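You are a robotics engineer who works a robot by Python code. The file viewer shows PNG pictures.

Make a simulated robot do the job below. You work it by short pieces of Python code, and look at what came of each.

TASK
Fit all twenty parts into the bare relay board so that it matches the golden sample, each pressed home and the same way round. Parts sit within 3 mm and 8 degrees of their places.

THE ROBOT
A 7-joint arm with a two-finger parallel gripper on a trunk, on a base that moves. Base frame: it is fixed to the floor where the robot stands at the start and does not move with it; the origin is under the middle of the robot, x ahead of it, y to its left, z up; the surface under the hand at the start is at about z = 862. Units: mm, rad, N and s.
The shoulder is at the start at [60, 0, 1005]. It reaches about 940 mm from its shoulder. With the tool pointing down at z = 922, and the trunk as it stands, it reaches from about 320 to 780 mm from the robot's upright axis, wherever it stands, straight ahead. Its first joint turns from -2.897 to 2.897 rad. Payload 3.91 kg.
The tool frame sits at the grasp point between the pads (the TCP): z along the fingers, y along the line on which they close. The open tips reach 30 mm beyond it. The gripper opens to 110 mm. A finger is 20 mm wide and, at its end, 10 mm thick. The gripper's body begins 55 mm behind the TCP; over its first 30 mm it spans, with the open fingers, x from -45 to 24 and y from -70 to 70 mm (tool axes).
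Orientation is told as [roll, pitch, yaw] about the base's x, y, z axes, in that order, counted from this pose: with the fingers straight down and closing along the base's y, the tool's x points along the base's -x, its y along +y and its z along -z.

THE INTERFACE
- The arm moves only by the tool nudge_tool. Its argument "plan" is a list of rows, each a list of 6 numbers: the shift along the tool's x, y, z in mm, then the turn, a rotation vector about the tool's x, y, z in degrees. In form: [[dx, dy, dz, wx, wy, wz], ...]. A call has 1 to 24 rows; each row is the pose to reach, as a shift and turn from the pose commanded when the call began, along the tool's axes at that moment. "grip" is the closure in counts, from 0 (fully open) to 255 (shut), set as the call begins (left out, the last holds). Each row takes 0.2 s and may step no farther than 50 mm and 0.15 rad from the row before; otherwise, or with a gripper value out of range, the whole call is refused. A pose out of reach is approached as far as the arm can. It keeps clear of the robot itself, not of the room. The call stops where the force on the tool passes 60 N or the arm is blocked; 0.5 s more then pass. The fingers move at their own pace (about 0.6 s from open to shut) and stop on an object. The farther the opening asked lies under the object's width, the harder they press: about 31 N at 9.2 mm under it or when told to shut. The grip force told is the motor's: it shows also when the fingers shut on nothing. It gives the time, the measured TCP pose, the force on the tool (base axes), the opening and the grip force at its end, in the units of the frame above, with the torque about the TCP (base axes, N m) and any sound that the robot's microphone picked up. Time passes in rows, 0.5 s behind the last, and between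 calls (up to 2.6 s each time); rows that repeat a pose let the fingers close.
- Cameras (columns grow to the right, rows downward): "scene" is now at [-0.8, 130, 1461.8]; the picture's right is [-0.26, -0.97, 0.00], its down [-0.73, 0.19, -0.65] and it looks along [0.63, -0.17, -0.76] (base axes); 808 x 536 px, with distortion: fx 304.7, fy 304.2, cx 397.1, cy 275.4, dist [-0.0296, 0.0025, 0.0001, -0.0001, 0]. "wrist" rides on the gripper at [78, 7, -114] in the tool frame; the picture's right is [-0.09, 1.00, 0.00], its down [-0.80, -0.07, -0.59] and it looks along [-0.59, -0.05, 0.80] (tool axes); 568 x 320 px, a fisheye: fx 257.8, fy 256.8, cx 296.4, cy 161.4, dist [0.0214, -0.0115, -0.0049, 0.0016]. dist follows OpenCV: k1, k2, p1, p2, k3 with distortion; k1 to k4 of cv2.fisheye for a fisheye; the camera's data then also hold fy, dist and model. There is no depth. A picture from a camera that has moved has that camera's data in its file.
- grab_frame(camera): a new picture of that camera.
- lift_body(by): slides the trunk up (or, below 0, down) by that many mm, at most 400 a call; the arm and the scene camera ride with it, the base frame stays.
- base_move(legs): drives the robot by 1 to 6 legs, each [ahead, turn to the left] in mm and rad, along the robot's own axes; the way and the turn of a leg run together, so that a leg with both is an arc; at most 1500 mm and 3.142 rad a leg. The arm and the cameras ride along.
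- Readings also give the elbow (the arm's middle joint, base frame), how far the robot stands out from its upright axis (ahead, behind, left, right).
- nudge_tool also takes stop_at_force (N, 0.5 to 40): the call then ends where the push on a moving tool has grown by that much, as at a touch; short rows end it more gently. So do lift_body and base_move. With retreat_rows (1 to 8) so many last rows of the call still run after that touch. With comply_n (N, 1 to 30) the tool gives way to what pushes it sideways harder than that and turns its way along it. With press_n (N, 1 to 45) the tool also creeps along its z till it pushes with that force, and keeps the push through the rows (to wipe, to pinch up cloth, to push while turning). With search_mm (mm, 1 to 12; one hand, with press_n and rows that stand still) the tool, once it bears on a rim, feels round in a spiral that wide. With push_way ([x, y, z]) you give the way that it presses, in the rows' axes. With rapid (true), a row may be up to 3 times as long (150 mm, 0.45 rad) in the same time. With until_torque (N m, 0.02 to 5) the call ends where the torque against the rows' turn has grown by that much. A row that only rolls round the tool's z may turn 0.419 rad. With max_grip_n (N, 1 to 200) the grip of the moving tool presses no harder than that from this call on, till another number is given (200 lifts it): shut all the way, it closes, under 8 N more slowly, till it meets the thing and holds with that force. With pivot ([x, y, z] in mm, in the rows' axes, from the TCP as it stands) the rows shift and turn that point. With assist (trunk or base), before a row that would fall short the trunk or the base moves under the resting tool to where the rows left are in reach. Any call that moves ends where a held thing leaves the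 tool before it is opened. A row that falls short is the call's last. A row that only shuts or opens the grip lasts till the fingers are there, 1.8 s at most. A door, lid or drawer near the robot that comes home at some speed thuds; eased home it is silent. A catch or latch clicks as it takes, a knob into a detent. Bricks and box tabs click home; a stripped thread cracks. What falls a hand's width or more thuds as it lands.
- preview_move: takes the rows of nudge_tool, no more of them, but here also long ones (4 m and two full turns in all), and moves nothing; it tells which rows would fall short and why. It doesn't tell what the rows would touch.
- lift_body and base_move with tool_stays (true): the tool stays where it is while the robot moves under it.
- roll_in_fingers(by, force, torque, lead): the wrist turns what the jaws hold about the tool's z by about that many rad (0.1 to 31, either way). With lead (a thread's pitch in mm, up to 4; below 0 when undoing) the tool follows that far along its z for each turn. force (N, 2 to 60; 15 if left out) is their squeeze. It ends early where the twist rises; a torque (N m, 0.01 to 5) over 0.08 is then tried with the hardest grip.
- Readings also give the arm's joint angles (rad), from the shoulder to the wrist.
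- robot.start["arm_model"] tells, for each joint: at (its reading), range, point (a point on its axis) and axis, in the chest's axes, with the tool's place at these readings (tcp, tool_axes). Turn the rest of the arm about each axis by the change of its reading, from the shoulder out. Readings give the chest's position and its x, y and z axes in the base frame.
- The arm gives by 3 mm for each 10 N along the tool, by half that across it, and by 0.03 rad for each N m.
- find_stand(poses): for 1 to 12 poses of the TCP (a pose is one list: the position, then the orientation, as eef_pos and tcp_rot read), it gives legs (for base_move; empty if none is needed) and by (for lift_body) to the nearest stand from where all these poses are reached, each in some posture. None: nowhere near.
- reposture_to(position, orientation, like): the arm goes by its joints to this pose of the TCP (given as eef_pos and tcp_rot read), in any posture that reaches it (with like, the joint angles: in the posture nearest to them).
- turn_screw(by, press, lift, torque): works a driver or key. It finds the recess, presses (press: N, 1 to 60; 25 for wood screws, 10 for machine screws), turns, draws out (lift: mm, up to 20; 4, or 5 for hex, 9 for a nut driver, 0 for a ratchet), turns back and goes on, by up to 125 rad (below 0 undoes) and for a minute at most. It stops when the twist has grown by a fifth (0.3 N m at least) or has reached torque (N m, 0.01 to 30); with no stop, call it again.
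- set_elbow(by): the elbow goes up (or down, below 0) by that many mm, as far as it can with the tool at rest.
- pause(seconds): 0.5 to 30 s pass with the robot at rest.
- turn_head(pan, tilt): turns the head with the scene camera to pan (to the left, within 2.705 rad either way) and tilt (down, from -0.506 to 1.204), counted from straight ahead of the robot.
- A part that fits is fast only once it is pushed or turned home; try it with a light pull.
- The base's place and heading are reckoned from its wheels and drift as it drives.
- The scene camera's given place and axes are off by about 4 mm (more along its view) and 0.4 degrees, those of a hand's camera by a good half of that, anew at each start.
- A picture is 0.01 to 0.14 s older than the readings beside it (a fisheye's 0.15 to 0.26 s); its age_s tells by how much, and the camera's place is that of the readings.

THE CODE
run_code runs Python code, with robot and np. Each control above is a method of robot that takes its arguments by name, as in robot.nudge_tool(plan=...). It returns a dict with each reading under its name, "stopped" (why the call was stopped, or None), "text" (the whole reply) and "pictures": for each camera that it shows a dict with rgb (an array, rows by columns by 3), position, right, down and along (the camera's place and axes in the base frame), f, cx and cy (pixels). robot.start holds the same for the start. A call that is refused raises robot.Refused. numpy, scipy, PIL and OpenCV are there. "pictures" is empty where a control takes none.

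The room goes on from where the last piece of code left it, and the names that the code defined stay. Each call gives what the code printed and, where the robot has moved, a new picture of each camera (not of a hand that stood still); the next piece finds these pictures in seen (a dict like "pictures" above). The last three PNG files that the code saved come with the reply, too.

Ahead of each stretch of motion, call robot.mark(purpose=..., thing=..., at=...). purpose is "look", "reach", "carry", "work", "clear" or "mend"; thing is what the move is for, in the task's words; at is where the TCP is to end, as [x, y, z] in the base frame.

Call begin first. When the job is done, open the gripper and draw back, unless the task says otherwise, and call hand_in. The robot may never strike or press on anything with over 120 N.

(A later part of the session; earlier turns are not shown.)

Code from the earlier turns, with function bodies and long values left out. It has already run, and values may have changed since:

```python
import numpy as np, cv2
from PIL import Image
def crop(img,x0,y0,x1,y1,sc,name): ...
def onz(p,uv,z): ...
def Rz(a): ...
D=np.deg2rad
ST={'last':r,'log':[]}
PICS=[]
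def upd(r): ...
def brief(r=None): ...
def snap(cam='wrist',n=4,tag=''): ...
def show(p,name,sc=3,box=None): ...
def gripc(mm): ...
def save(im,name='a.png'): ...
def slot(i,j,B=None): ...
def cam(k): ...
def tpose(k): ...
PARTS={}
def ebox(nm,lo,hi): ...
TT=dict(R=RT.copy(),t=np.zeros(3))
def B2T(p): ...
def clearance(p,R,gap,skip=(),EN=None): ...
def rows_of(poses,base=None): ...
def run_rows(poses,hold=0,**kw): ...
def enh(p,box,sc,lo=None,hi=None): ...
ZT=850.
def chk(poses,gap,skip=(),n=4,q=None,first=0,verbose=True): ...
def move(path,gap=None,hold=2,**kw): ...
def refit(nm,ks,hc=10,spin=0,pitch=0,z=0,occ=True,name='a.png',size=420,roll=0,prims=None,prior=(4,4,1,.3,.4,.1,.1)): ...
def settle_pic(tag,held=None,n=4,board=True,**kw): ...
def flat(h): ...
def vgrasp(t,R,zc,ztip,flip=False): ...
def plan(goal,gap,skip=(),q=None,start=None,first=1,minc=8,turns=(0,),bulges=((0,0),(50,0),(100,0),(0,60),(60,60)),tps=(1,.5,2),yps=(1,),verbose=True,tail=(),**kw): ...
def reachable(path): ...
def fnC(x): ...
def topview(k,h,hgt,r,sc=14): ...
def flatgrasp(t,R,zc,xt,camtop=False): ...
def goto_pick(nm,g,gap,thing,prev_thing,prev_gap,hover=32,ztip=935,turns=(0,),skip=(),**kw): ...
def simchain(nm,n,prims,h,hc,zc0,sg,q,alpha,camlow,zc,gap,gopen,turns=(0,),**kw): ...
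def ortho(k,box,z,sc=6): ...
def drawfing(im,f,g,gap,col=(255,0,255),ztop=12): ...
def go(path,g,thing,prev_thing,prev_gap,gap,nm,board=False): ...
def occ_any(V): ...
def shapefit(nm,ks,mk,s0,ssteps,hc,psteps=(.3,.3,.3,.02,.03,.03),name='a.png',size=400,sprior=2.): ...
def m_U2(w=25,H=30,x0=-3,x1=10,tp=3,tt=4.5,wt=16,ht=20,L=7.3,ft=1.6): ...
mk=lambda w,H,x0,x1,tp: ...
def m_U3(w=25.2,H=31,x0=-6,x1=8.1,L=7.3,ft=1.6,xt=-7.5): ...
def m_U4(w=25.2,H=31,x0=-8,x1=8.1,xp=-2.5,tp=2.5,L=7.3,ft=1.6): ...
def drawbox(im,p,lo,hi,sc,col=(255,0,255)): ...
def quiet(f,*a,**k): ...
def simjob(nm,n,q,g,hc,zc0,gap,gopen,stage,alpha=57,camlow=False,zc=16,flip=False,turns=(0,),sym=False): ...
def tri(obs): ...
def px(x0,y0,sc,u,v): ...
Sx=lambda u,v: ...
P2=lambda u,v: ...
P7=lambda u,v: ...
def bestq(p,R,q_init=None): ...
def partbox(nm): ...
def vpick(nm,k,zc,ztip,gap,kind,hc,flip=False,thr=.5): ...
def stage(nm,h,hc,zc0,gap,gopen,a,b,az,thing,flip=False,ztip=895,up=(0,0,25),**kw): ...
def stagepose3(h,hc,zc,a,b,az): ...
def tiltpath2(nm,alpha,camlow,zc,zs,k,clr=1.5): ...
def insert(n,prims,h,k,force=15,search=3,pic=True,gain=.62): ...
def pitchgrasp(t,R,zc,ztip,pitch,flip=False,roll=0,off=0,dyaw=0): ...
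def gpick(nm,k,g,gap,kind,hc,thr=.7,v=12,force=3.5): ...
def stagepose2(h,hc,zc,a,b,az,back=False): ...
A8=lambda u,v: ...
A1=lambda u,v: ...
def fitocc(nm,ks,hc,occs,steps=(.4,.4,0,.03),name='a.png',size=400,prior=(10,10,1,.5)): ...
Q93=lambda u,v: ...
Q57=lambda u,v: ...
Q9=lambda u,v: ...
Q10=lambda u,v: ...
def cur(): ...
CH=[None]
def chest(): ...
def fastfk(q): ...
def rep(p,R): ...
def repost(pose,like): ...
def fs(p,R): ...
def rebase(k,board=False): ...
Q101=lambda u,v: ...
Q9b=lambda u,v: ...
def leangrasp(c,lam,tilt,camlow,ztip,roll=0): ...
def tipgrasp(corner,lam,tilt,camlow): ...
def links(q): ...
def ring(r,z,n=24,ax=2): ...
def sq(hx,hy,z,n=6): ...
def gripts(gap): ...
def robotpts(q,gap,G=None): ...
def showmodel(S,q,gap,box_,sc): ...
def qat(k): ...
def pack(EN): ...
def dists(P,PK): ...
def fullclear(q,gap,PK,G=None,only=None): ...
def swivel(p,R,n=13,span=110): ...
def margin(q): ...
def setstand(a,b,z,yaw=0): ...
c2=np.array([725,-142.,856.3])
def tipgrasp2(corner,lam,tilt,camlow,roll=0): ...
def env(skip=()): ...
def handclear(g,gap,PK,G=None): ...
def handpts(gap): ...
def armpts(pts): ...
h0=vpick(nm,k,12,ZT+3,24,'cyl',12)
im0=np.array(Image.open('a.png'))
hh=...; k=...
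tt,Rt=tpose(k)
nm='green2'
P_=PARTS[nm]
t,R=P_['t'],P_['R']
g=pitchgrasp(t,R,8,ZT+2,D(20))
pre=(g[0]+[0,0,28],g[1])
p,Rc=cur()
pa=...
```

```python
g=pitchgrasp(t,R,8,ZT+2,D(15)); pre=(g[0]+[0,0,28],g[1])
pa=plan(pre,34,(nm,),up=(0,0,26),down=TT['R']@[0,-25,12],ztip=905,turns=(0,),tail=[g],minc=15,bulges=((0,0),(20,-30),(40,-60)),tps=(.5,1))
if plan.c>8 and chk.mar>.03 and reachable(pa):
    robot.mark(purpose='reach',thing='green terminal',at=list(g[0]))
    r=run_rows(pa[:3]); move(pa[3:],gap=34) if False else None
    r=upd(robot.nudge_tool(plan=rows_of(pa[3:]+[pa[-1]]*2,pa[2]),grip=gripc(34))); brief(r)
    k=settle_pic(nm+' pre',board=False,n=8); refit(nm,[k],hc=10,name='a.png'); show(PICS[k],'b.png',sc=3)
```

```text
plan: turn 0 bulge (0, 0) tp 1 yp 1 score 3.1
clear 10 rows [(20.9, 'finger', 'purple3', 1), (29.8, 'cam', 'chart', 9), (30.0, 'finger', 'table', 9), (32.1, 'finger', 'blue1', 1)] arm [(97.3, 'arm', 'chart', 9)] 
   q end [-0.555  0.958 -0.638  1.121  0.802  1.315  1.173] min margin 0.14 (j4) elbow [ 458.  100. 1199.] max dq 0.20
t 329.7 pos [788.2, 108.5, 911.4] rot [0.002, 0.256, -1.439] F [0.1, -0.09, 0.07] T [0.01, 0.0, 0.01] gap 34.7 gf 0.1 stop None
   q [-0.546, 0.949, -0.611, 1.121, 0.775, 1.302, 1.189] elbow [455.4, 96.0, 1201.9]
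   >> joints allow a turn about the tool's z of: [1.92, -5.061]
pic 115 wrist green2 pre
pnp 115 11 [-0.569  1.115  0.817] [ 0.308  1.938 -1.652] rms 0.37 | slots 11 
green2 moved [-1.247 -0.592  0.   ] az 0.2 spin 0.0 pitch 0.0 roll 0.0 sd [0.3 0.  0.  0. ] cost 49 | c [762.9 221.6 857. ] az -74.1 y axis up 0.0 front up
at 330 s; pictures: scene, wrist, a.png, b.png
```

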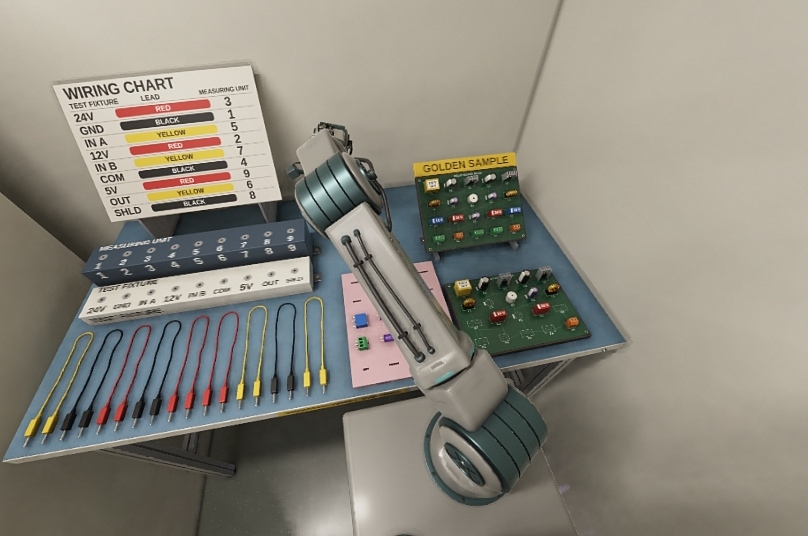

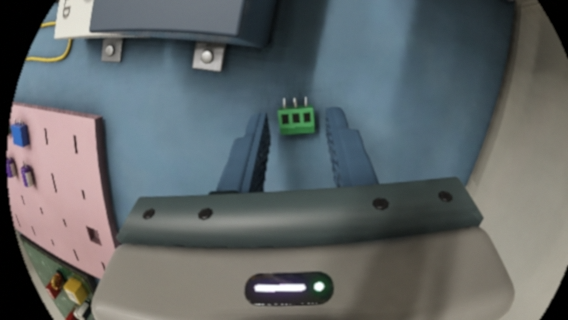

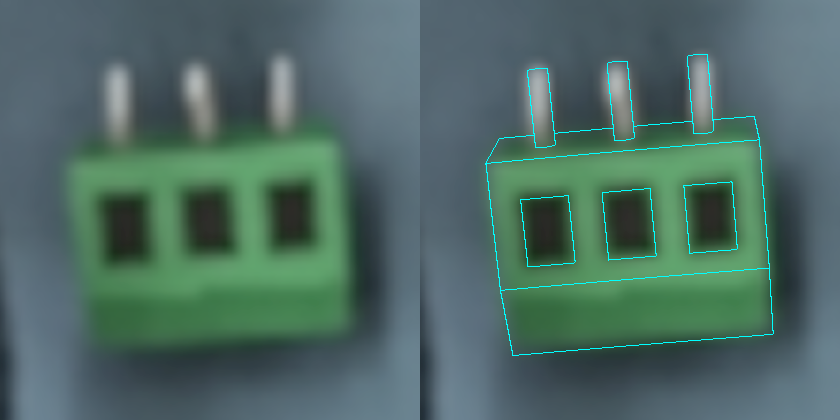

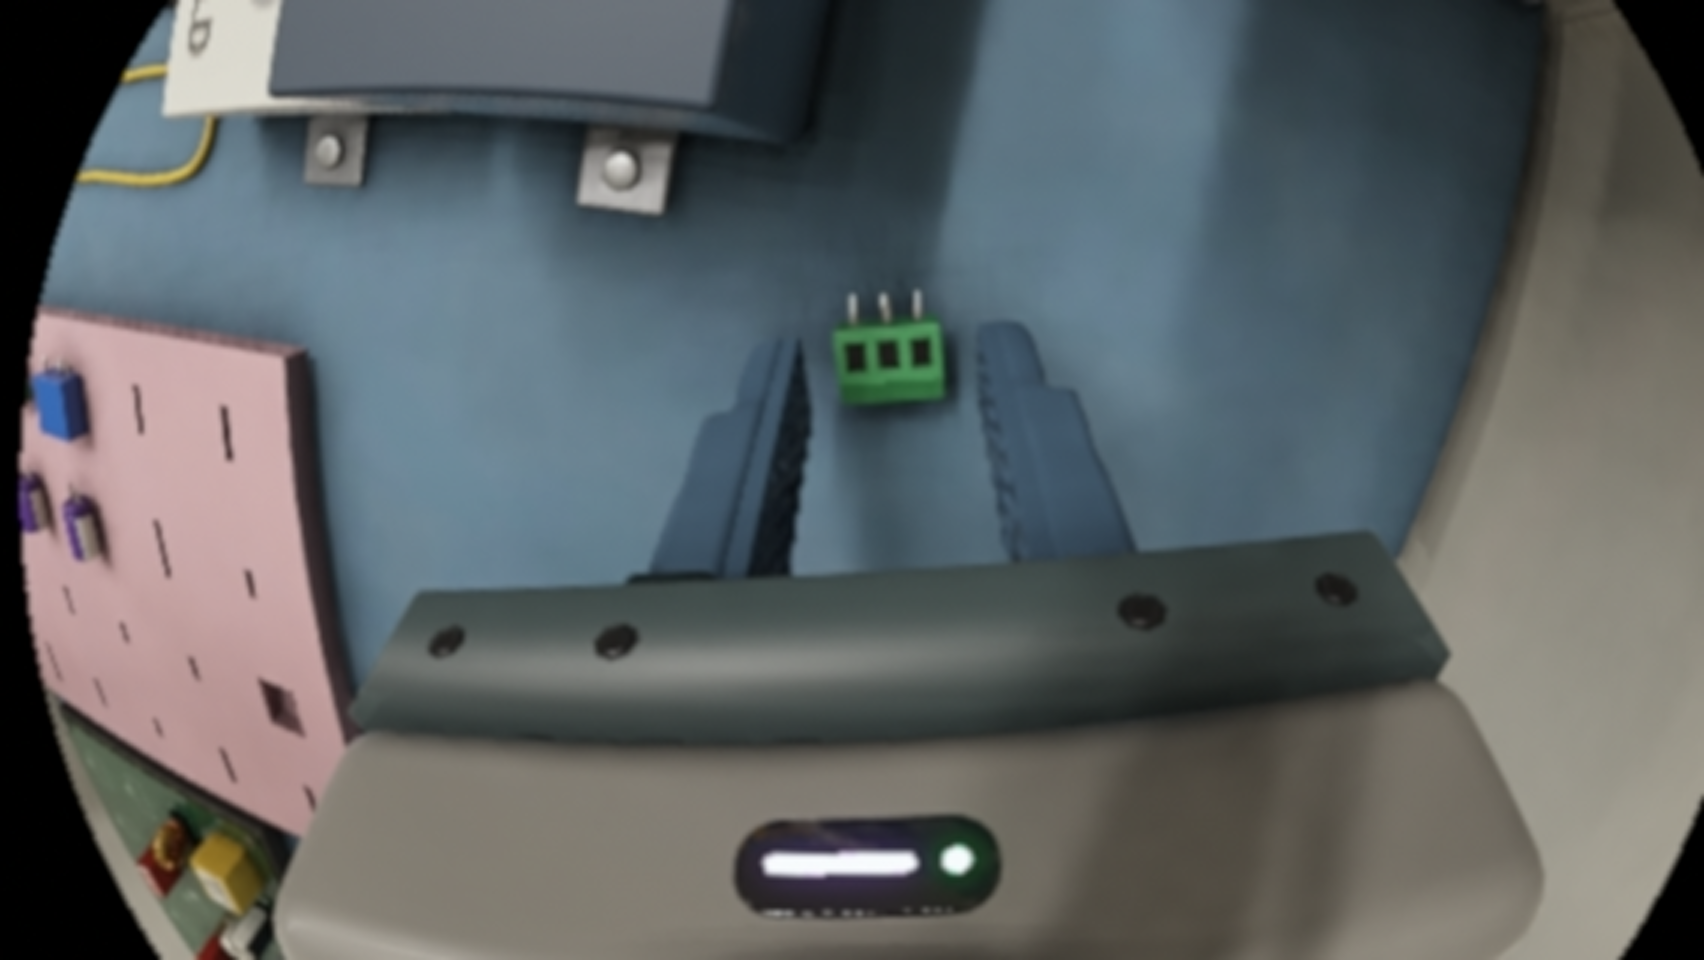

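```python
k115=k
print('unit foot',B2T(onz(cam(k),np.array([795,143])/3-.33,850)),'top',tri([(cam(k),np.array([712,104])/3-.33),(cam(76),px(0,0,5,625,325)),(cam(7),P7(218,295))]))
t,R=P_['t'],P_['R']; g=pitchgrasp(t,R,8,ZT+2.5,D(15))
h=gpick(nm,k,g,None,'box',10); im0=np.array(Image.open('a.png'))
if h and 22<ST['last']['finger_gap']<26:
    k=stage(nm,flat(h),10,6.9,24,33,490,167,-90,'green terminal',up=TT['R']@[0,-12,28],ztip=898); save(im0,'b.png')
```

```text
unit foot [730.418 269.828 850.   ] top (array([730.4, 271.4, 934.4]), [1.1, 0.5, 1.6])
t 331.4 pos [786.8, 108.0, 883.5] rot [0.006, 0.264, -1.429] F [0.33, 0.15, 0.26] T [-0.02, -0.03, -0.04] gap 34.7 gf 0.0 stop None
   q [-0.55, 0.984, -0.614, 1.155, 0.815, 1.257, 1.138] elbow [461.4, 99.2, 1190.9]
   >> joints allow a turn about the tool's z of: [1.92, -5.061]
pic 116 wrist green2 open
pnp 116 8 [-0.171 -0.44   0.131] [0.167 0.067 0.114] rms 0.15 | slots 8 
green2 moved [-0.315  0.971  0.   ] az 0.1 spin 0.0 pitch 0.0 roll 0.0 sd [0.2 0.  0.  0. ] cost 54 | c [762.4 222.5 857. ] az -74.0 y axis up 0.0 front up
  off centre -0.38
  closed: gap 24.0 F [-0.03, 0.18, -0.2]
pic 117 wrist green2 closed
in hand: dx -0.13 dz -1.58 pitch -3.1 spin -0.6 sd [0.125 0.254] [0.802 0.376] cost 54 t [ 8.659 -0.    28.943]
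plan: turn 0 bulge (50, 0) tp 1 yp 1 score 10.9
clear 9 rows [(3.5, 'finger', 'foam', 8), (15.8, 'finger', 'table', 8), (17.2, 'finger', 'blue1', 8), (29.7, 'finger', 'purple3', 8)] arm [(132.7, 'arm', 'backwall', 1)] 
   q end [-0.9    0.324 -0.729  2.319  0.876  0.711  1.063] min margin 0.25 (j4) elbow [ 273.   70. 1359.] max dq 0.21
  open clearance [(12.2, 'finger', 'blue1'), (26.6, 'finger', 'purple3')]
  down to [506.3, 86.7, 895.2] planned [507.3  90.5 894.5] [-0.5, 0.2, 0.7] stopped in row 4: 
pic 118 wrist green2 laid
pnp 118 2 [ 0.095  1.264 -0.678] [ 0.081 -0.703 -1.926] rms 0.11 | slots 2 
  centre height over foam 7.2
green2 moved [ 0.865 -0.383  0.   ] az 0.4 spin 0.0 pitch 0.0 roll 0.0 sd [0.3 0.  0.  0. ] cost 85 | c [489.5 164.9 869.2] az -89.4 y axis up -0.2 front up
at 337 s; pictures: scene, wrist, a.png, b.png
```

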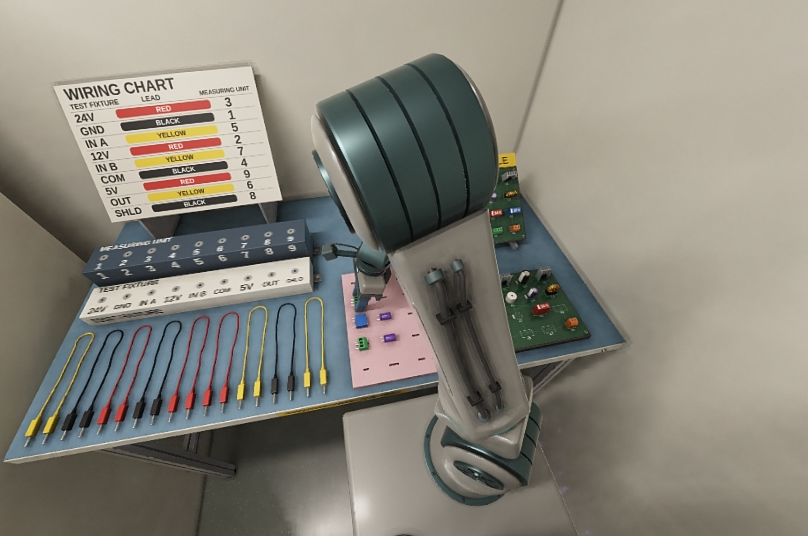

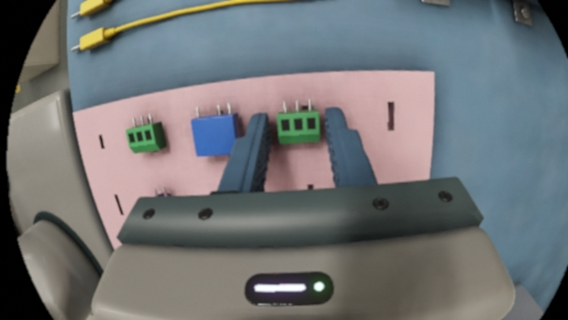

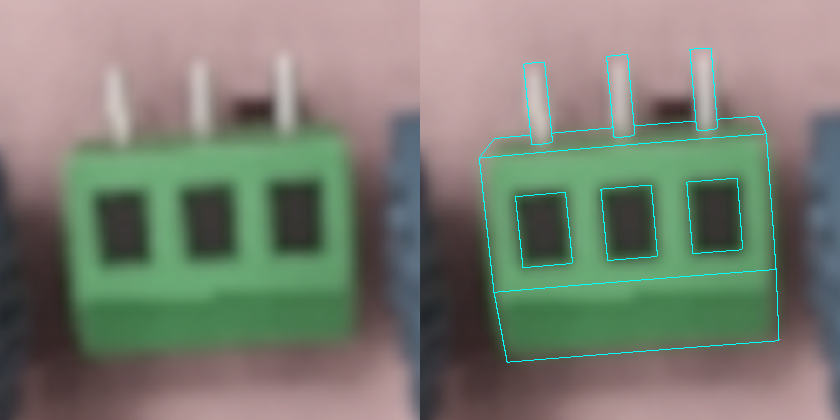

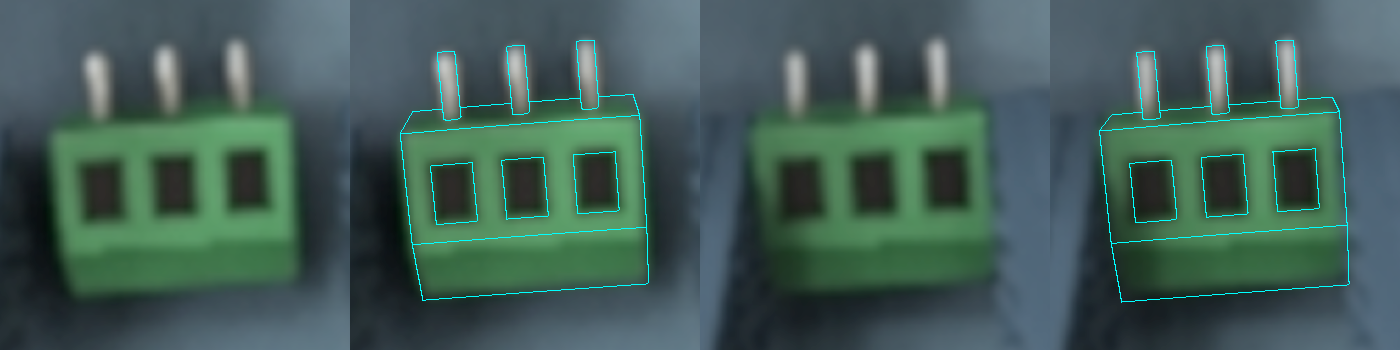

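```python
Q4=lambda u,v:np.array(px(500,260,4,u,v))
for z in(120,160,200,240): print(z,B2T(onz(PICS[4],Q4(385,280),z)).round(),B2T(onz(PICS[4],Q4(503,316),z+18)).round(),B2T(onz(PICS[4],Q4(350,1090),z+18)).round())
_env3=env
def env(skip=()):
    L=[e for e in _env3(skip) if e[0]!='unit']+[ebox('unit',[642,270,850],[731.2,790,936])]
    return [e for e in L if e[0] not in skip]
PKb=pack(env(('blue2',))); PKo=pack(env(('orange2',)))
def bestpost(g,gap,PK,only=('l6','drum','fore'),verbose=False):
    o=[]
    for q in swivel(*g):
        cl=fullclear(q,gap,PK,only=only); o.append((min(cl[0][0] if cl else 60,margin(q)*100),cl[0] if cl else None,round(margin(q),2),q.round(2)))
    o.sort(key=lambda x:-x[0])
    if verbose: [print('    ',x) for x in o]
    return o[0] if o else None
for a in(140,165,185,205):
    setstand(a,6,1160); print('axis',a)
    for lam,tilt in((-10,42),(5,42),(15,42),(5,47)):
        corner=c2+Rz(D(lam))@[5,0,0]; corner[2]=852; g=tipgrasp2(corner,lam,tilt,True); print('  blue',lam,tilt,handclear(g,38,PKb)[0],bestpost(g,38,PKb))
    g=tipgrasp2(np.array([754.5,367.5,852]),-60,65,False); print('  orange',handclear(g,22,PKo)[:2],bestpost(g,22,PKo))
CH[0]=None
```

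```text
120 [499. 958. 120.] [618. 965. 138.] [605. 199. 138.]
160 [480. 935. 160.] [595. 941. 178.] [583. 198. 178.]
200 [461. 912. 200.] [573. 918. 218.] [561. 198. 218.]
240 [442. 889. 240.] [550. 894. 258.] [538. 198. 258.]
axis 140
  blue -10 42 (21.6, 'cam', 'backwall') (9.5, (9.5, 'fore', 'golden'), np.float64(0.19), array([ 0.44,  1.47,  0.58,  0.71, -0.56,  1.82, -3.01]))
  blue 5 42 (18.1, 'body', 'stand') (14.4, (14.4, 'drum', 'backwall'), np.float64(0.22), array([ 0.39,  1.43,  0.55,  0.78, -0.67,  1.79,  3.11]))
  blue 15 42 (8.6, 'body', 'stand') (8.9, (8.9, 'fore', 'golden'), np.float64(0.21), array([ 0.43,  1.44,  0.71,  0.86, -0.89,  1.79,  3.06]))
  blue 5 47 (14.0, 'cam', 'backwall') (0.7, (0.7, 'fore', 'golden'), np.float64(0.07), array([ 0.33,  1.52,  0.52,  0.58, -0.67,  1.93,  3.04]))
  orange [(0.9, 'finger', 'unit'), (2.4, 'finger', 'support')] (30.5, (30.5, 'drum', 'backwall'), np.float64(0.43), array([-0.01,  1.63,  0.83,  0.7 ,  0.21,  1.32,  1.13]))
axis 165
  blue -10 42 (21.6, 'cam', 'backwall') (16.4, (16.4, 'fore', 'golden'), np.float64(0.29), array([ 0.51,  1.39,  0.59,  0.92, -0.56,  1.72, -2.95]))
  blue 5 42 (18.1, 'body', 'stand') (12.6, (12.6, 'drum', 'backwall'), np.float64(0.3), array([ 0.46,  1.36,  0.58,  0.98, -0.68,  1.7 , -3.11]))
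  blue 15 42 (8.6, 'body', 'stand') (12.4, (12.4, 'drum', 'backwall'), np.float64(0.28), array([ 0.49,  1.38,  0.73,  1.04, -0.89,  1.73,  3.14]))
  blue 5 47 (14.0, 'cam', 'backwall') (-1.6, (-1.6, 'drum', 'backwall'), np.float64(0.18), array([ 0.41,  1.43,  0.57,  0.85, -0.69,  1.83,  3.14]))
  orange [(0.9, 'finger', 'unit'), (2.4, 'finger', 'support')] (29.7, (29.7, 'drum', 'backwall'), np.float64(0.49), array([0.05, 1.57, 0.82, 0.91, 0.23, 1.19, 1.09]))
axis 185
  blue -10 42 (21.6, 'cam', 'backwall') (18.3, (18.3, 'drum', 'backwall'), np.float64(0.35), array([ 0.55,  1.34,  0.6 ,  1.06, -0.56,  1.65, -2.92]))
  blue 5 42 (18.1, 'body', 'stand') (11.5, (11.5, 'drum', 'backwall'), np.float64(0.36), array([ 0.5 ,  1.32,  0.59,  1.11, -0.69,  1.65, -3.07]))
  blue 15 42 (8.6, 'body', 'stand') (11.4, (11.4, 'drum', 'backwall'), np.float64(0.32), array([ 0.54,  1.35,  0.74,  1.17, -0.89,  1.69, -3.1 ]))
  blue 5 47 (14.0, 'cam', 'backwall') (-2.9, (-2.9, 'drum', 'backwall'), np.float64(0.24), array([ 0.47,  1.38,  0.59,  1.  , -0.69,  1.77, -3.09]))
  orange [(0.9, 'finger', 'unit'), (2.4, 'finger', 'support')] (28.8, (28.8, 'drum', 'backwall'), np.float64(0.53), array([0.09, 1.53, 0.81, 1.05, 0.25, 1.12, 1.07]))
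axis 205
  blue -10 42 (21.6, 'cam', 'backwall') (18.2, (18.2, 'drum', 'backwall'), np.float64(0.41), array([ 0.59,  1.3 ,  0.6 ,  1.18, -0.56,  1.6 , -2.9 ]))
  blue 5 42 (18.1, 'body', 'stand') (10.7, (10.7, 'drum', 'backwall'), np.float64(0.41), array([ 0.54,  1.28,  0.6 ,  1.22, -0.69,  1.6 , -3.03]))
  blue 15 42 (8.6, 'body', 'stand') (10.6, (10.6, 'drum', 'backwall'), np.float64(0.58), array([-0.26,  1.34, -0.81,  1.28,  0.43,  1.43,  2.37]))
  blue 5 47 (14.0, 'cam', 'backwall') (-3.9, (-3.9, 'drum', 'backwall'), np.float64(0.29), array([ 0.51,  1.34,  0.6 ,  1.12, -0.7 ,  1.71, -3.05]))
  orange [(0.9, 'finger', 'unit'), (2.4, 'finger', 'support')] (28.2, (28.2, 'drum', 'backwall'), np.float64(0.56), array([0.12, 1.5 , 0.81, 1.16, 0.26, 1.05, 1.04]))
at 337 s; pictures: none, as the robot has not moved
```

```python
S=snap('scene',n=12,tag='shelf'); save(enh(S,(60,410,360,500),5),'a.png'); save(enh(PICS[1],(120,365,340,460),6),'b.png')
save(enh(PICS[4],(270,380,460,536),5),'c.png')
```

```text
pic 119 scene shelf
at 337 s; pictures: a.png, b.png, c.png
```

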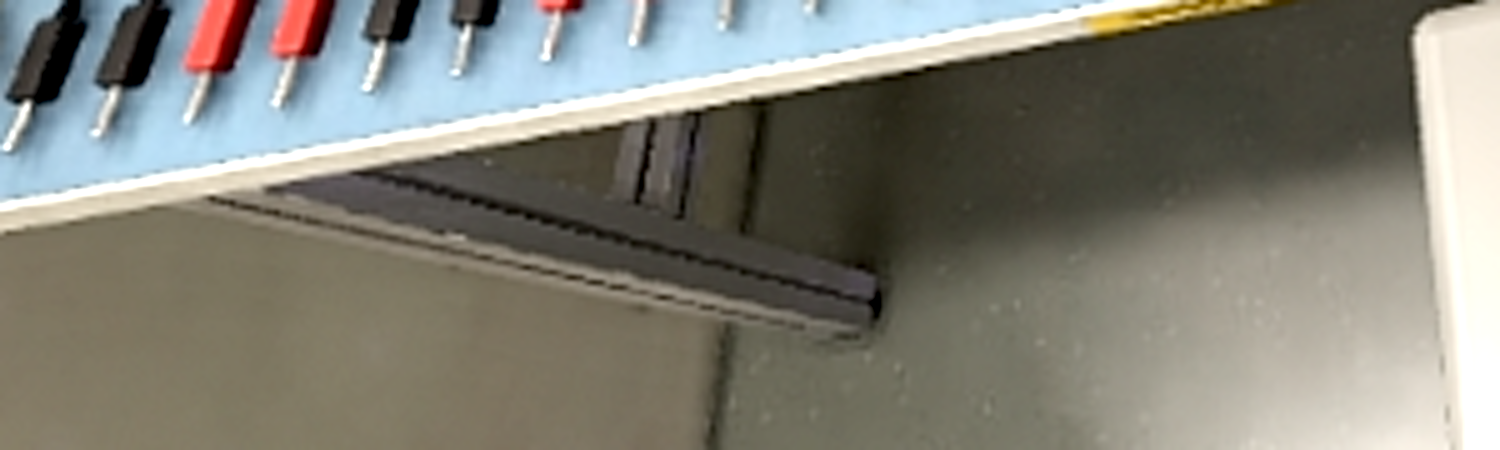

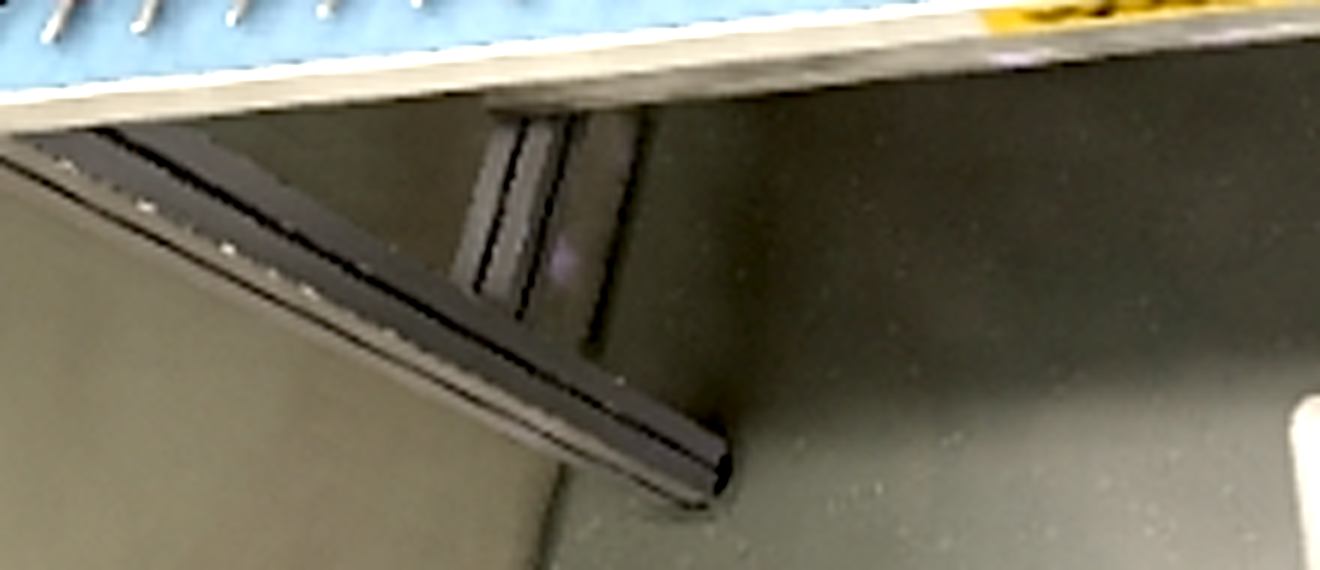

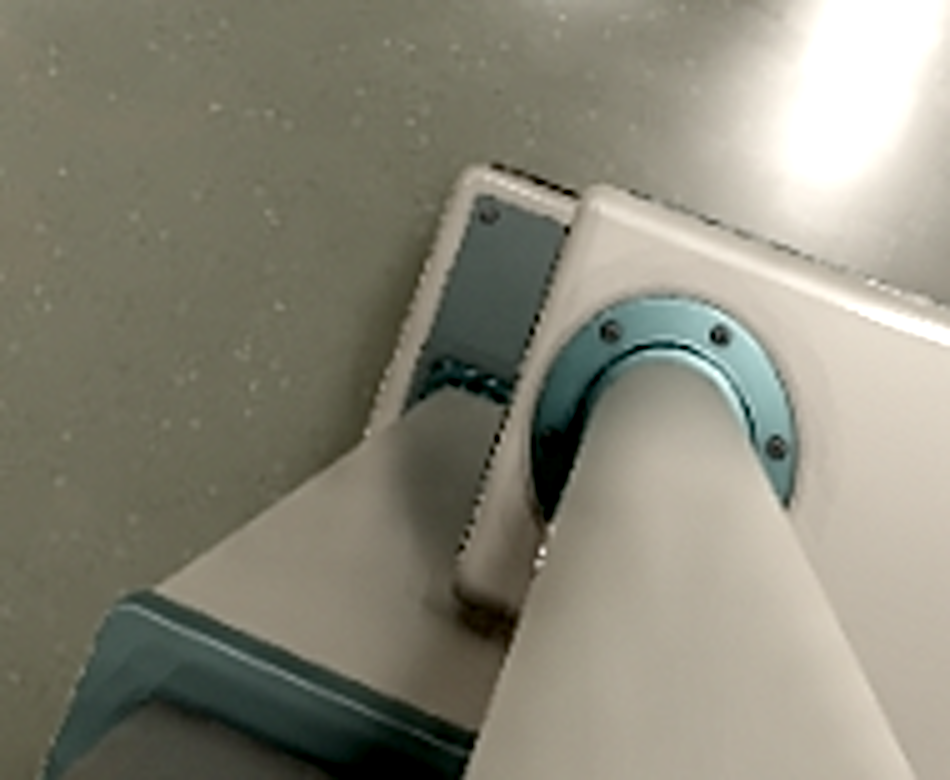

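```python
import inspect
p=snap('scene'); show(p,'a.png',2)
p=snap('wrist'); show(p,'b.png',2)
print(ST['last']['text'])
```

```text
pic 120 scene 
pic 121 wrist 
clock: 336.7
eef_pos: [505.3, 87.0, 895.5]
tcp_rot: [-0.004, 0.316, -1.708]
force: [0.0, -0.5, 0.7]
mean force: [0.04, 0.2, 0.36]
wrist_torque: [-0.03, -0.01, 0.01]
finger_gap: 33.5
grasp_force: 0.0
joint angles: [-0.904, 0.33, -0.74, 2.321, 0.881, 0.716, 1.047]
elbow: [274.3, 71.5, 1355.4]
joints allow a turn about the tool's z of: [2.269, -4.363]
trunk travel left (down, up): [-451.0, 159.0]
robot x, y, heading: [89.0, -6.9, -0.138]
stands out: [461.0, 255.0, 258.0, 258.0]
chest position: [88.8, -4.6, 1006.7]
chest axes: [[0.9909, -0.1349, -0.0001], [0.1349, 0.9909, -0.0001], [0.0001, 0.0001, 1.0]]
head pan, tilt: [-0.202, 0.901]
at 337 s; pictures: a.png, b.png
```

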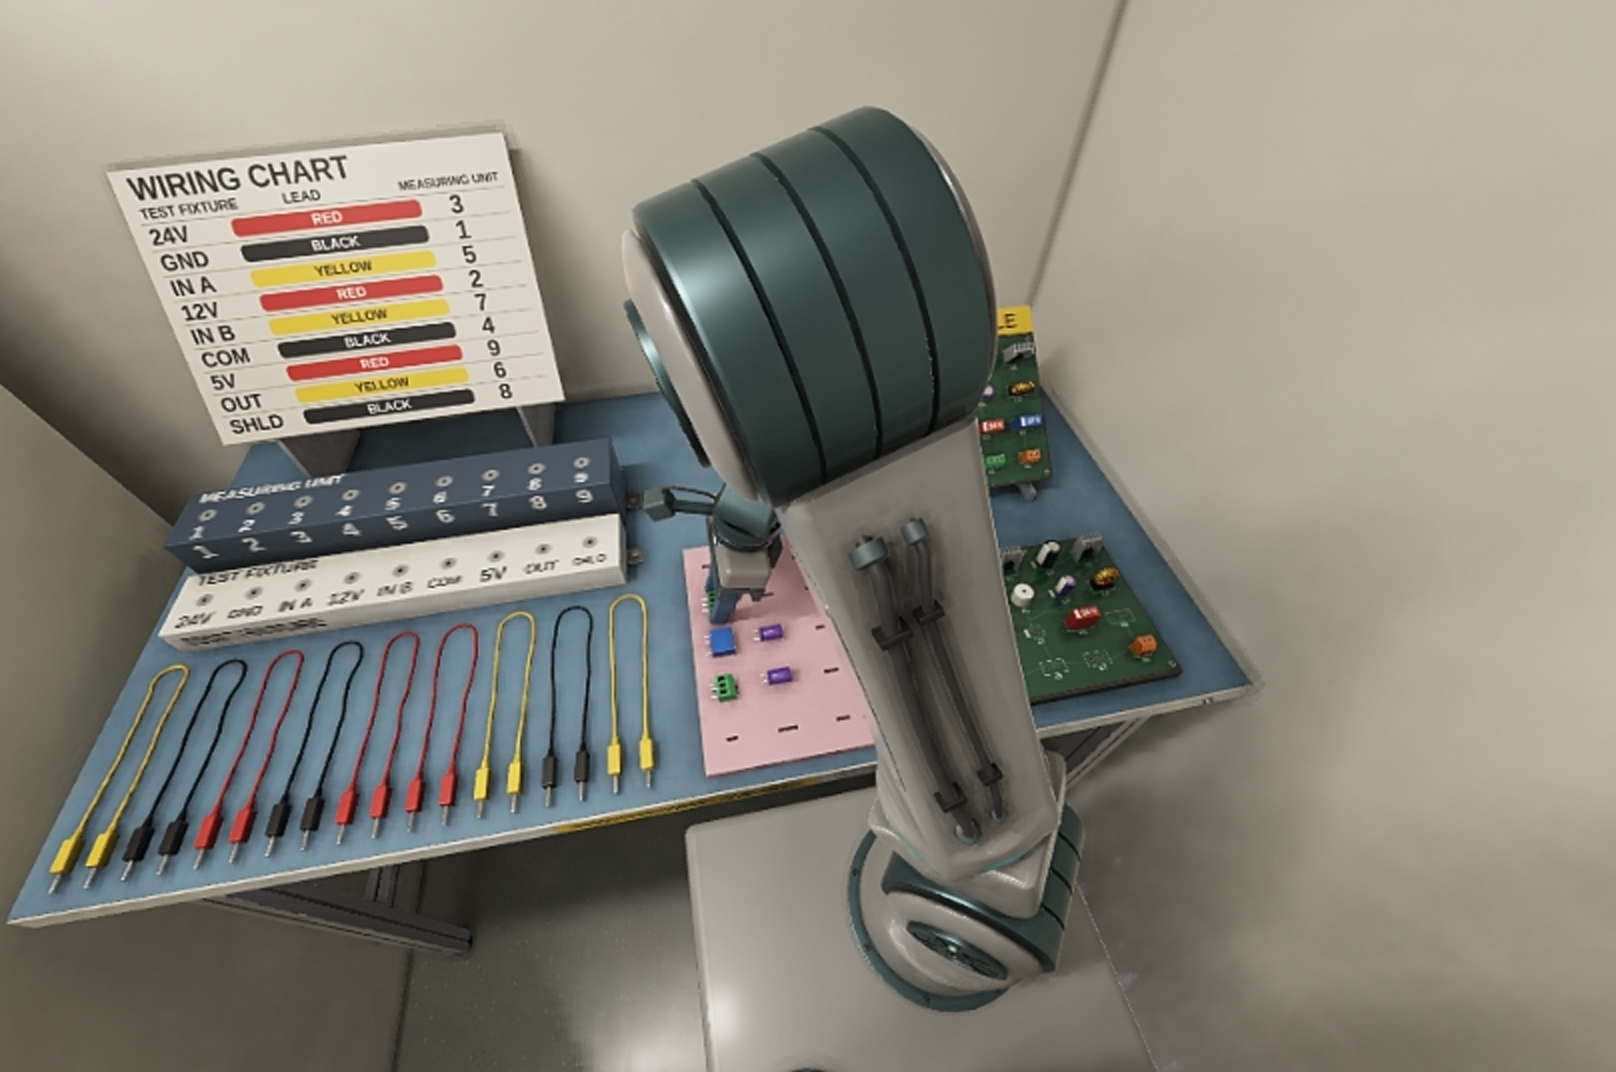

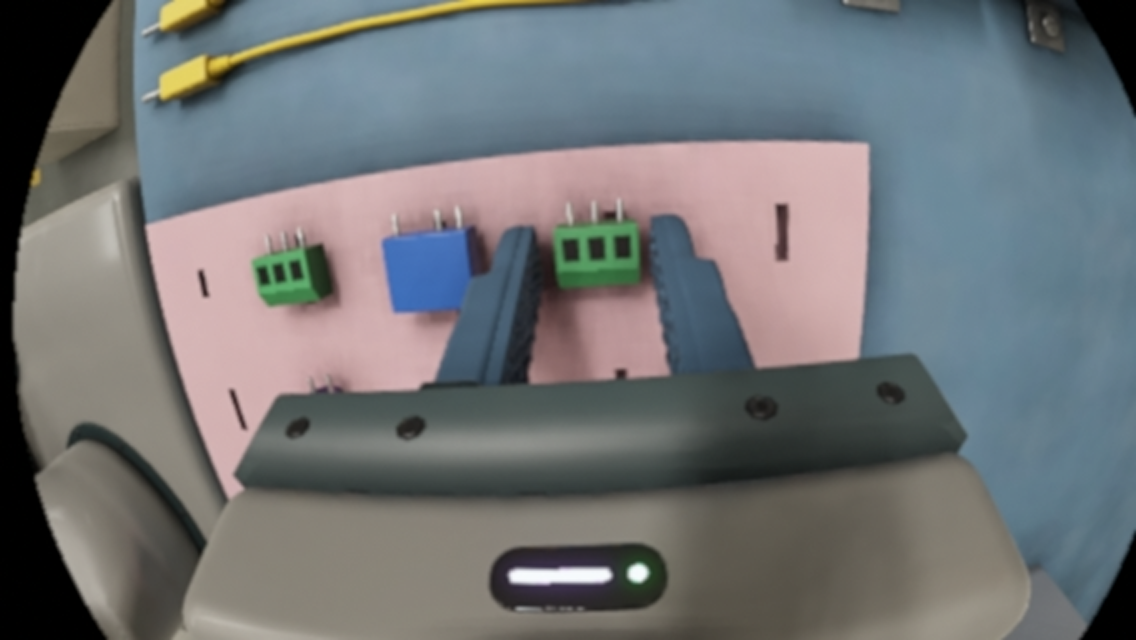

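```python
for i,p in enumerate(PICS): print(i,p.get('cam'),p.get('tag'),B2T(p['position']).round(0),end=' | ')
show(PICS[1],'a.png',2); show(PICS[4],'b.png',2)
```

```text
0 wrist start [ 328.  -68. 1250.] | 1 scene start [ -19.  129. 1462.] | 2 wrist golden [ 481. -163. 1160.] | 3 scene  [ -19.  129. 1462.] | 4 scene  [-125.  195. 1445.] | 5 scene  [-115.   77. 1445.] | 6 wrist board [ 382. -186. 1182.] | 7 wrist far [ 569.  105. 1103.] | 8 scene  [ -20.  133. 1459.] | 9 wrist T1 hover [ 448.  329. 1087.] | 10 wrist T1 grasp [ 469.  340. 1014.] | 11 wrist T1 closed [ 470.  340. 1014.] | 12 wrist T1 over site [ 549.  -90. 1046.] | 13 wrist T1 pins over holes [ 549.  -87. 1034.] | 14 wrist T1 touch [ 548.  -89. 1030.] | 15 wrist T1 pressed [ 549.  -92. 1023.] | 16 scene  [ -21.  133. 1459.] | 17 wrist buzzer hover [ 355. -250.  993.] | 18 wrist touch table [ 383. -251.  943.] | 19 wrist buzzer open [ 377. -253.  951.] | 20 wrist buzzer held [ 286. -179.  988.] | 21 wrist buzzer held [ 286. -179.  988.] | 22 wrist buzzer over holes [ 289. -179.  974.] | 23 wrist buzzer turned [324. -97. 972.] | 24 wrist B1 pressed [ 317. -102.  959.] | 25 wrist red2 open [ 219. -216. 1012.] | 26 wrist K3 over holes [ 485. -246. 1017.] | 27 wrist K3 pressed [ 485. -244. 1002.] | 28 wrist orange1 pre [ 516. -245. 1032.] | 29 wrist orange1 open [ 522. -236. 1009.] | 30 wrist X5 over holes [ 181. -284.  951.] | 31 wrist X5 pressed [ 184. -283.  948.] | 32 wrist purple1 pre [ 526.    8. 1036.] | 33 wrist purple1 open [ 532.   -5. 1015.] | 34 wrist closed [ 532.   -4. 1015.] | 35 wrist C4 over holes [ 271. -208.  939.] | 36 wrist C4 over holes [ 271. -208.  939.] | 37 wrist C4 turned [ 271. -271.  940.] | 38 wrist C4 pressed [ 270. -273.  922.] | 39 wrist black2 pre [ 286.  279. 1040.] | 40 wrist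 black2 open [ 300.  254. 1021.] | 41 wrist closed [ 300.  254. 1021.] | 42 wrist C1 over holes [ 323. -127.  963.] | 43 wrist C1 touch [ 327. -132.  960.] | 44 wrist C1 pressed [ 326. -134.  950.] | 45 wrist black1 pre [ 435.  327. 1036.] | 46 wrist black1 open [ 435.  325. 1000.] | 47 wrist closed [ 435.  325. 1000.] | 48 wrist black1 laid [ 460.    5. 1011.] | 49 wrist black1 open [ 460.  157. 1016.] | 50 wrist black1 closed [ 457.  159. 1016.] | 51 wrist C2 over holes [ 326. -253.  968.] | 52 wrist C2 touch [ 327. -250.  966.] | 53 wrist C2 pressed [ 326. -255.  960.] | 54 wrist red1 pre [ 320.  373. 1021.] | 55 wrist red1 at [322. 362. 997.] | 56 wrist red1 closed [321. 363. 995.] | 57 wrist red1 laid [ 473.  224. 1015.] | 58 wrist red1 tilted [ 474.   72. 1016.] | 59 wrist red1 closed [ 474.   72. 1016.] | 60 wrist K2 over holes [ 533. -142.  964.] | 61 wrist K2 touch [ 527. -142.  964.] | 62 wrist K2 pressed [ 529. -141.  955.] | 63 scene leads [ -20.  133. 1459.] | 64 wrist toroid2 pre [ 466.  309. 1030.] | 65 wrist toroid2 open [ 468.  312. 1007.] | 66 wrist toroid2 closed [ 467.  311. 1008.] | 67 wrist L2 over holes [ 285. -289.  973.] | 68 wrist L2 touch [ 280. -291.  968.] | 69 wrist L2 pressed [ 280. -287.  958.] | 70 wrist hs2 pre [371. 279. 915.] | 71 wrist hs2 open [374. 277. 892.] | 72 wrist hs2 closed [374. 277. 892.] | 73 wrist U2 over holes [ 501. -282. 1055.] | 74 wrist U2 touch [ 499. -284. 1049.] | 75 wrist U2 pressed [ 505. -276. 1041.] | 76 wrist hs1 pre [ 745.  197. 1029.] | 77 wrist hs1 open [ 745.  194. 1000.] | 78 wrist hs1 closed [ 745.  194. 1000.] | 79 wrist hs1 laid [ 458.   88. 1012.] | 80 wrist hs1 tilted [459.   7. 900.] | 81 wrist hs1 closed [459.   7. 900.] | 82 wrist U1 over holes [ 500. -179. 1052.] | 83 wrist U1 touch [ 501. -178.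 1047.] | 84 wrist U1 pressed [ 506. -180. 1040.] | 85 wrist purple2 pre [ 663.  190. 1027.] | 86 wrist purple2 open [663. 186. 997.] | 87 wrist purple2 closed [664. 187. 998.] | 88 wrist purple2 laid [ 389.  187. 1008.] | 89 wrist toroid1 pre [ 616.  193. 1014.] | 90 wrist toroid1 open [617. 193. 995.] | 91 wrist toroid1 closed [617. 193. 996.] | 92 wrist toroid1 laid [ 484.  211. 1007.] | 93 wrist toroid1 tilted [448. 284. 896.] | 94 wrist toroid1 closed [448. 285. 896.] | 95 wrist L1 over holes [ 453.  -76. 1050.] | 96 wrist L1 touch [ 451.  -75. 1045.] | 97 wrist L1 pressed [ 458.  -73. 1037.] | 98 wrist green1 pre [514.  54. 967.] | 99 wrist green1 open [518.  50. 946.] | 100 wrist green1 closed [518.  52. 946.] | 101 wrist green1 laid [390. 307. 954.] | 102 scene  [ -20.  133. 1460.] | 103 wrist after base move [ 498.  246. 1032.] | 104 wrist blue1 pre [837. 125. 932.] | 105 wrist blue1 open [838.  70. 908.] | 106 wrist blue1 closed [838.  70. 907.] | 107 wrist blue1 open2 [840.  57. 908.] | 108 wrist blue1 closed [840.  57. 908.] | 109 wrist blue1 laid [442. 317. 918.] | 110 scene arm shape [  87.  142. 1460.] | 111 wrist purple3 pre [ 661.  169. 1028.] | 112 wrist purple3 open [662. 171. 996.] | 113 wrist purple3 closed [662. 173. 997.] | 114 wrist purple3 laid [ 443.  188. 1007.] | 115 wrist green2 pre [ 759.  263. 1043.] | 116 wrist green2 open [ 759.  259. 1015.] | 117 wrist green2 closed [ 759.  260. 1015.] | 118 wrist green2 laid [ 496.  195. 1027.] | 119 scene shelf [  87.  141. 1460.] | 120 scene  [  87.  141. 1460.] | 121 wrist  [ 496.  195. 1027.] |
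at 337 s; pictures: a.png, b.png
```

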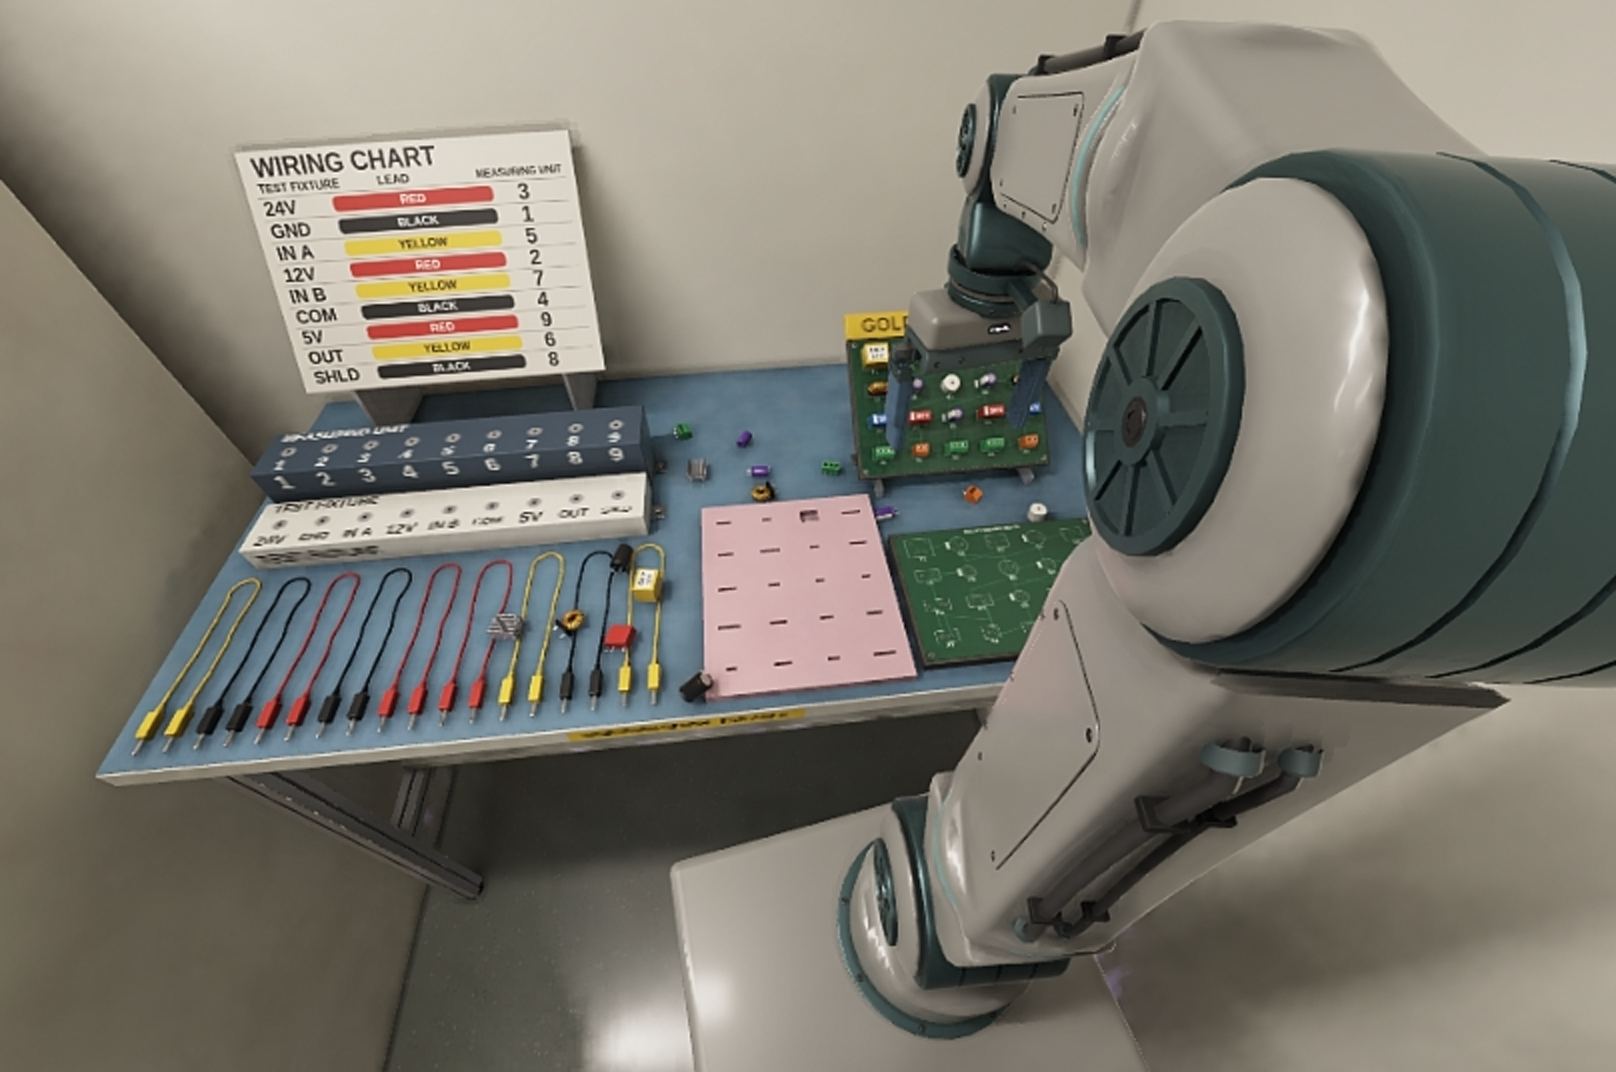

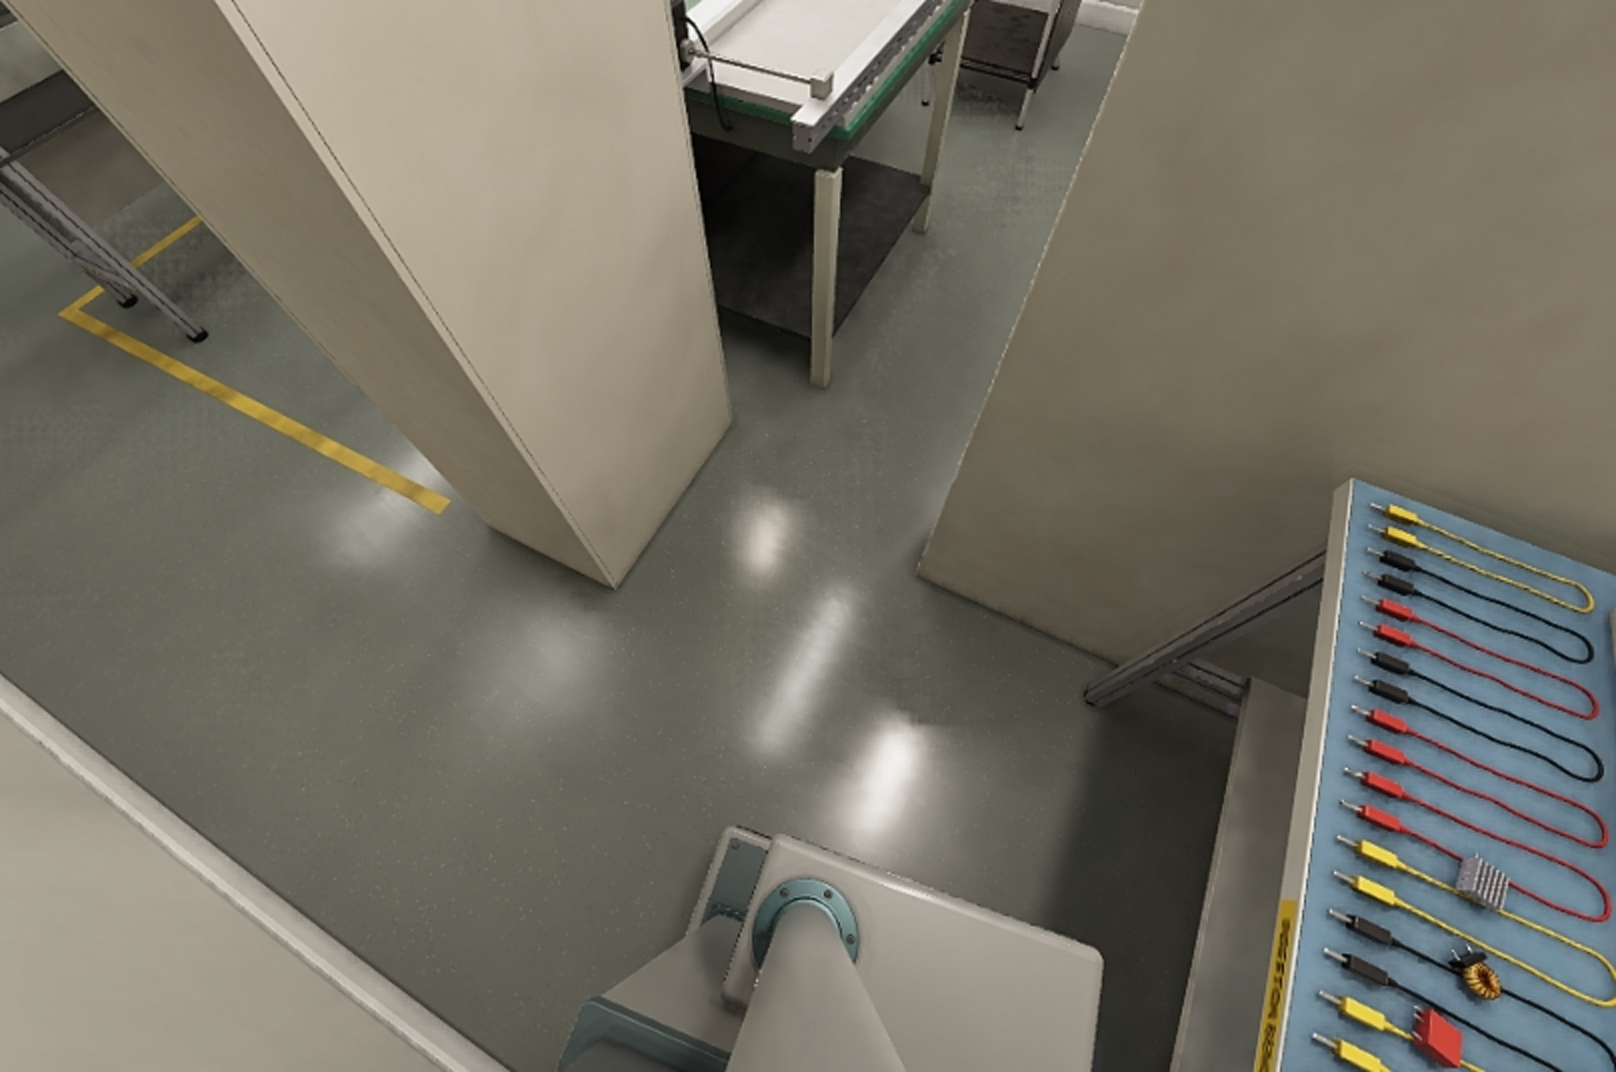

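```python
P4=PICS[4]; P1=PICS[1]
print('foot',B2T(onz(P4,np.array([546.,351]),0)).round(), B2T(onz(P1,np.array([238.,447]),0)).round())
print('wall floor',B2T(onz(P4,np.array([459.,288]),0)).round(),B2T(onz(P4,np.array([555.,331]),0)).round())
for z in (100,150,200,250,300,400):
    print(z,'corner',B2T(onz(P4,np.array([625.5,338.6]),z)).round(),'edge',B2T(onz(P4,np.array([586,535.]),z)).round(),'rail',B2T(onz(P4,np.array([595,330.]),z)).round())
print(tri([(P4,(625.5,338.6)),(P1,px(120,365,6,485,105))]))
crop(P4['rgb'],520,280,700,420,6,'a.png'); crop(P1['rgb'],120,365,300,465,6,'b.png')
```

```text
foot [358. 812.   0.] [338. 776.   0.]
wall floor [-135.  934.    0.] [373. 929.   0.]
100 corner [640. 988. 100.] edge [625. 189. 100.] rail [505. 966. 100.]
150 corner [612. 958. 150.] edge [597. 189. 150.] rail [482. 937. 150.]
200 corner [583. 929. 200.] edge [569. 189. 200.] rail [458. 909. 200.]
250 corner [555. 899. 250.] edge [541. 189. 250.] rail [435. 880. 250.]
300 corner [526. 870. 300.] edge [513. 190. 300.] rail [411. 851. 300.]
400 corner [470. 811. 400.] edge [458. 190. 400.] rail [365. 794. 400.]
(array([524.7, 859.1, 291.3]), [13.9, 13.9])
at 337 s; pictures: a.png, b.png
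```

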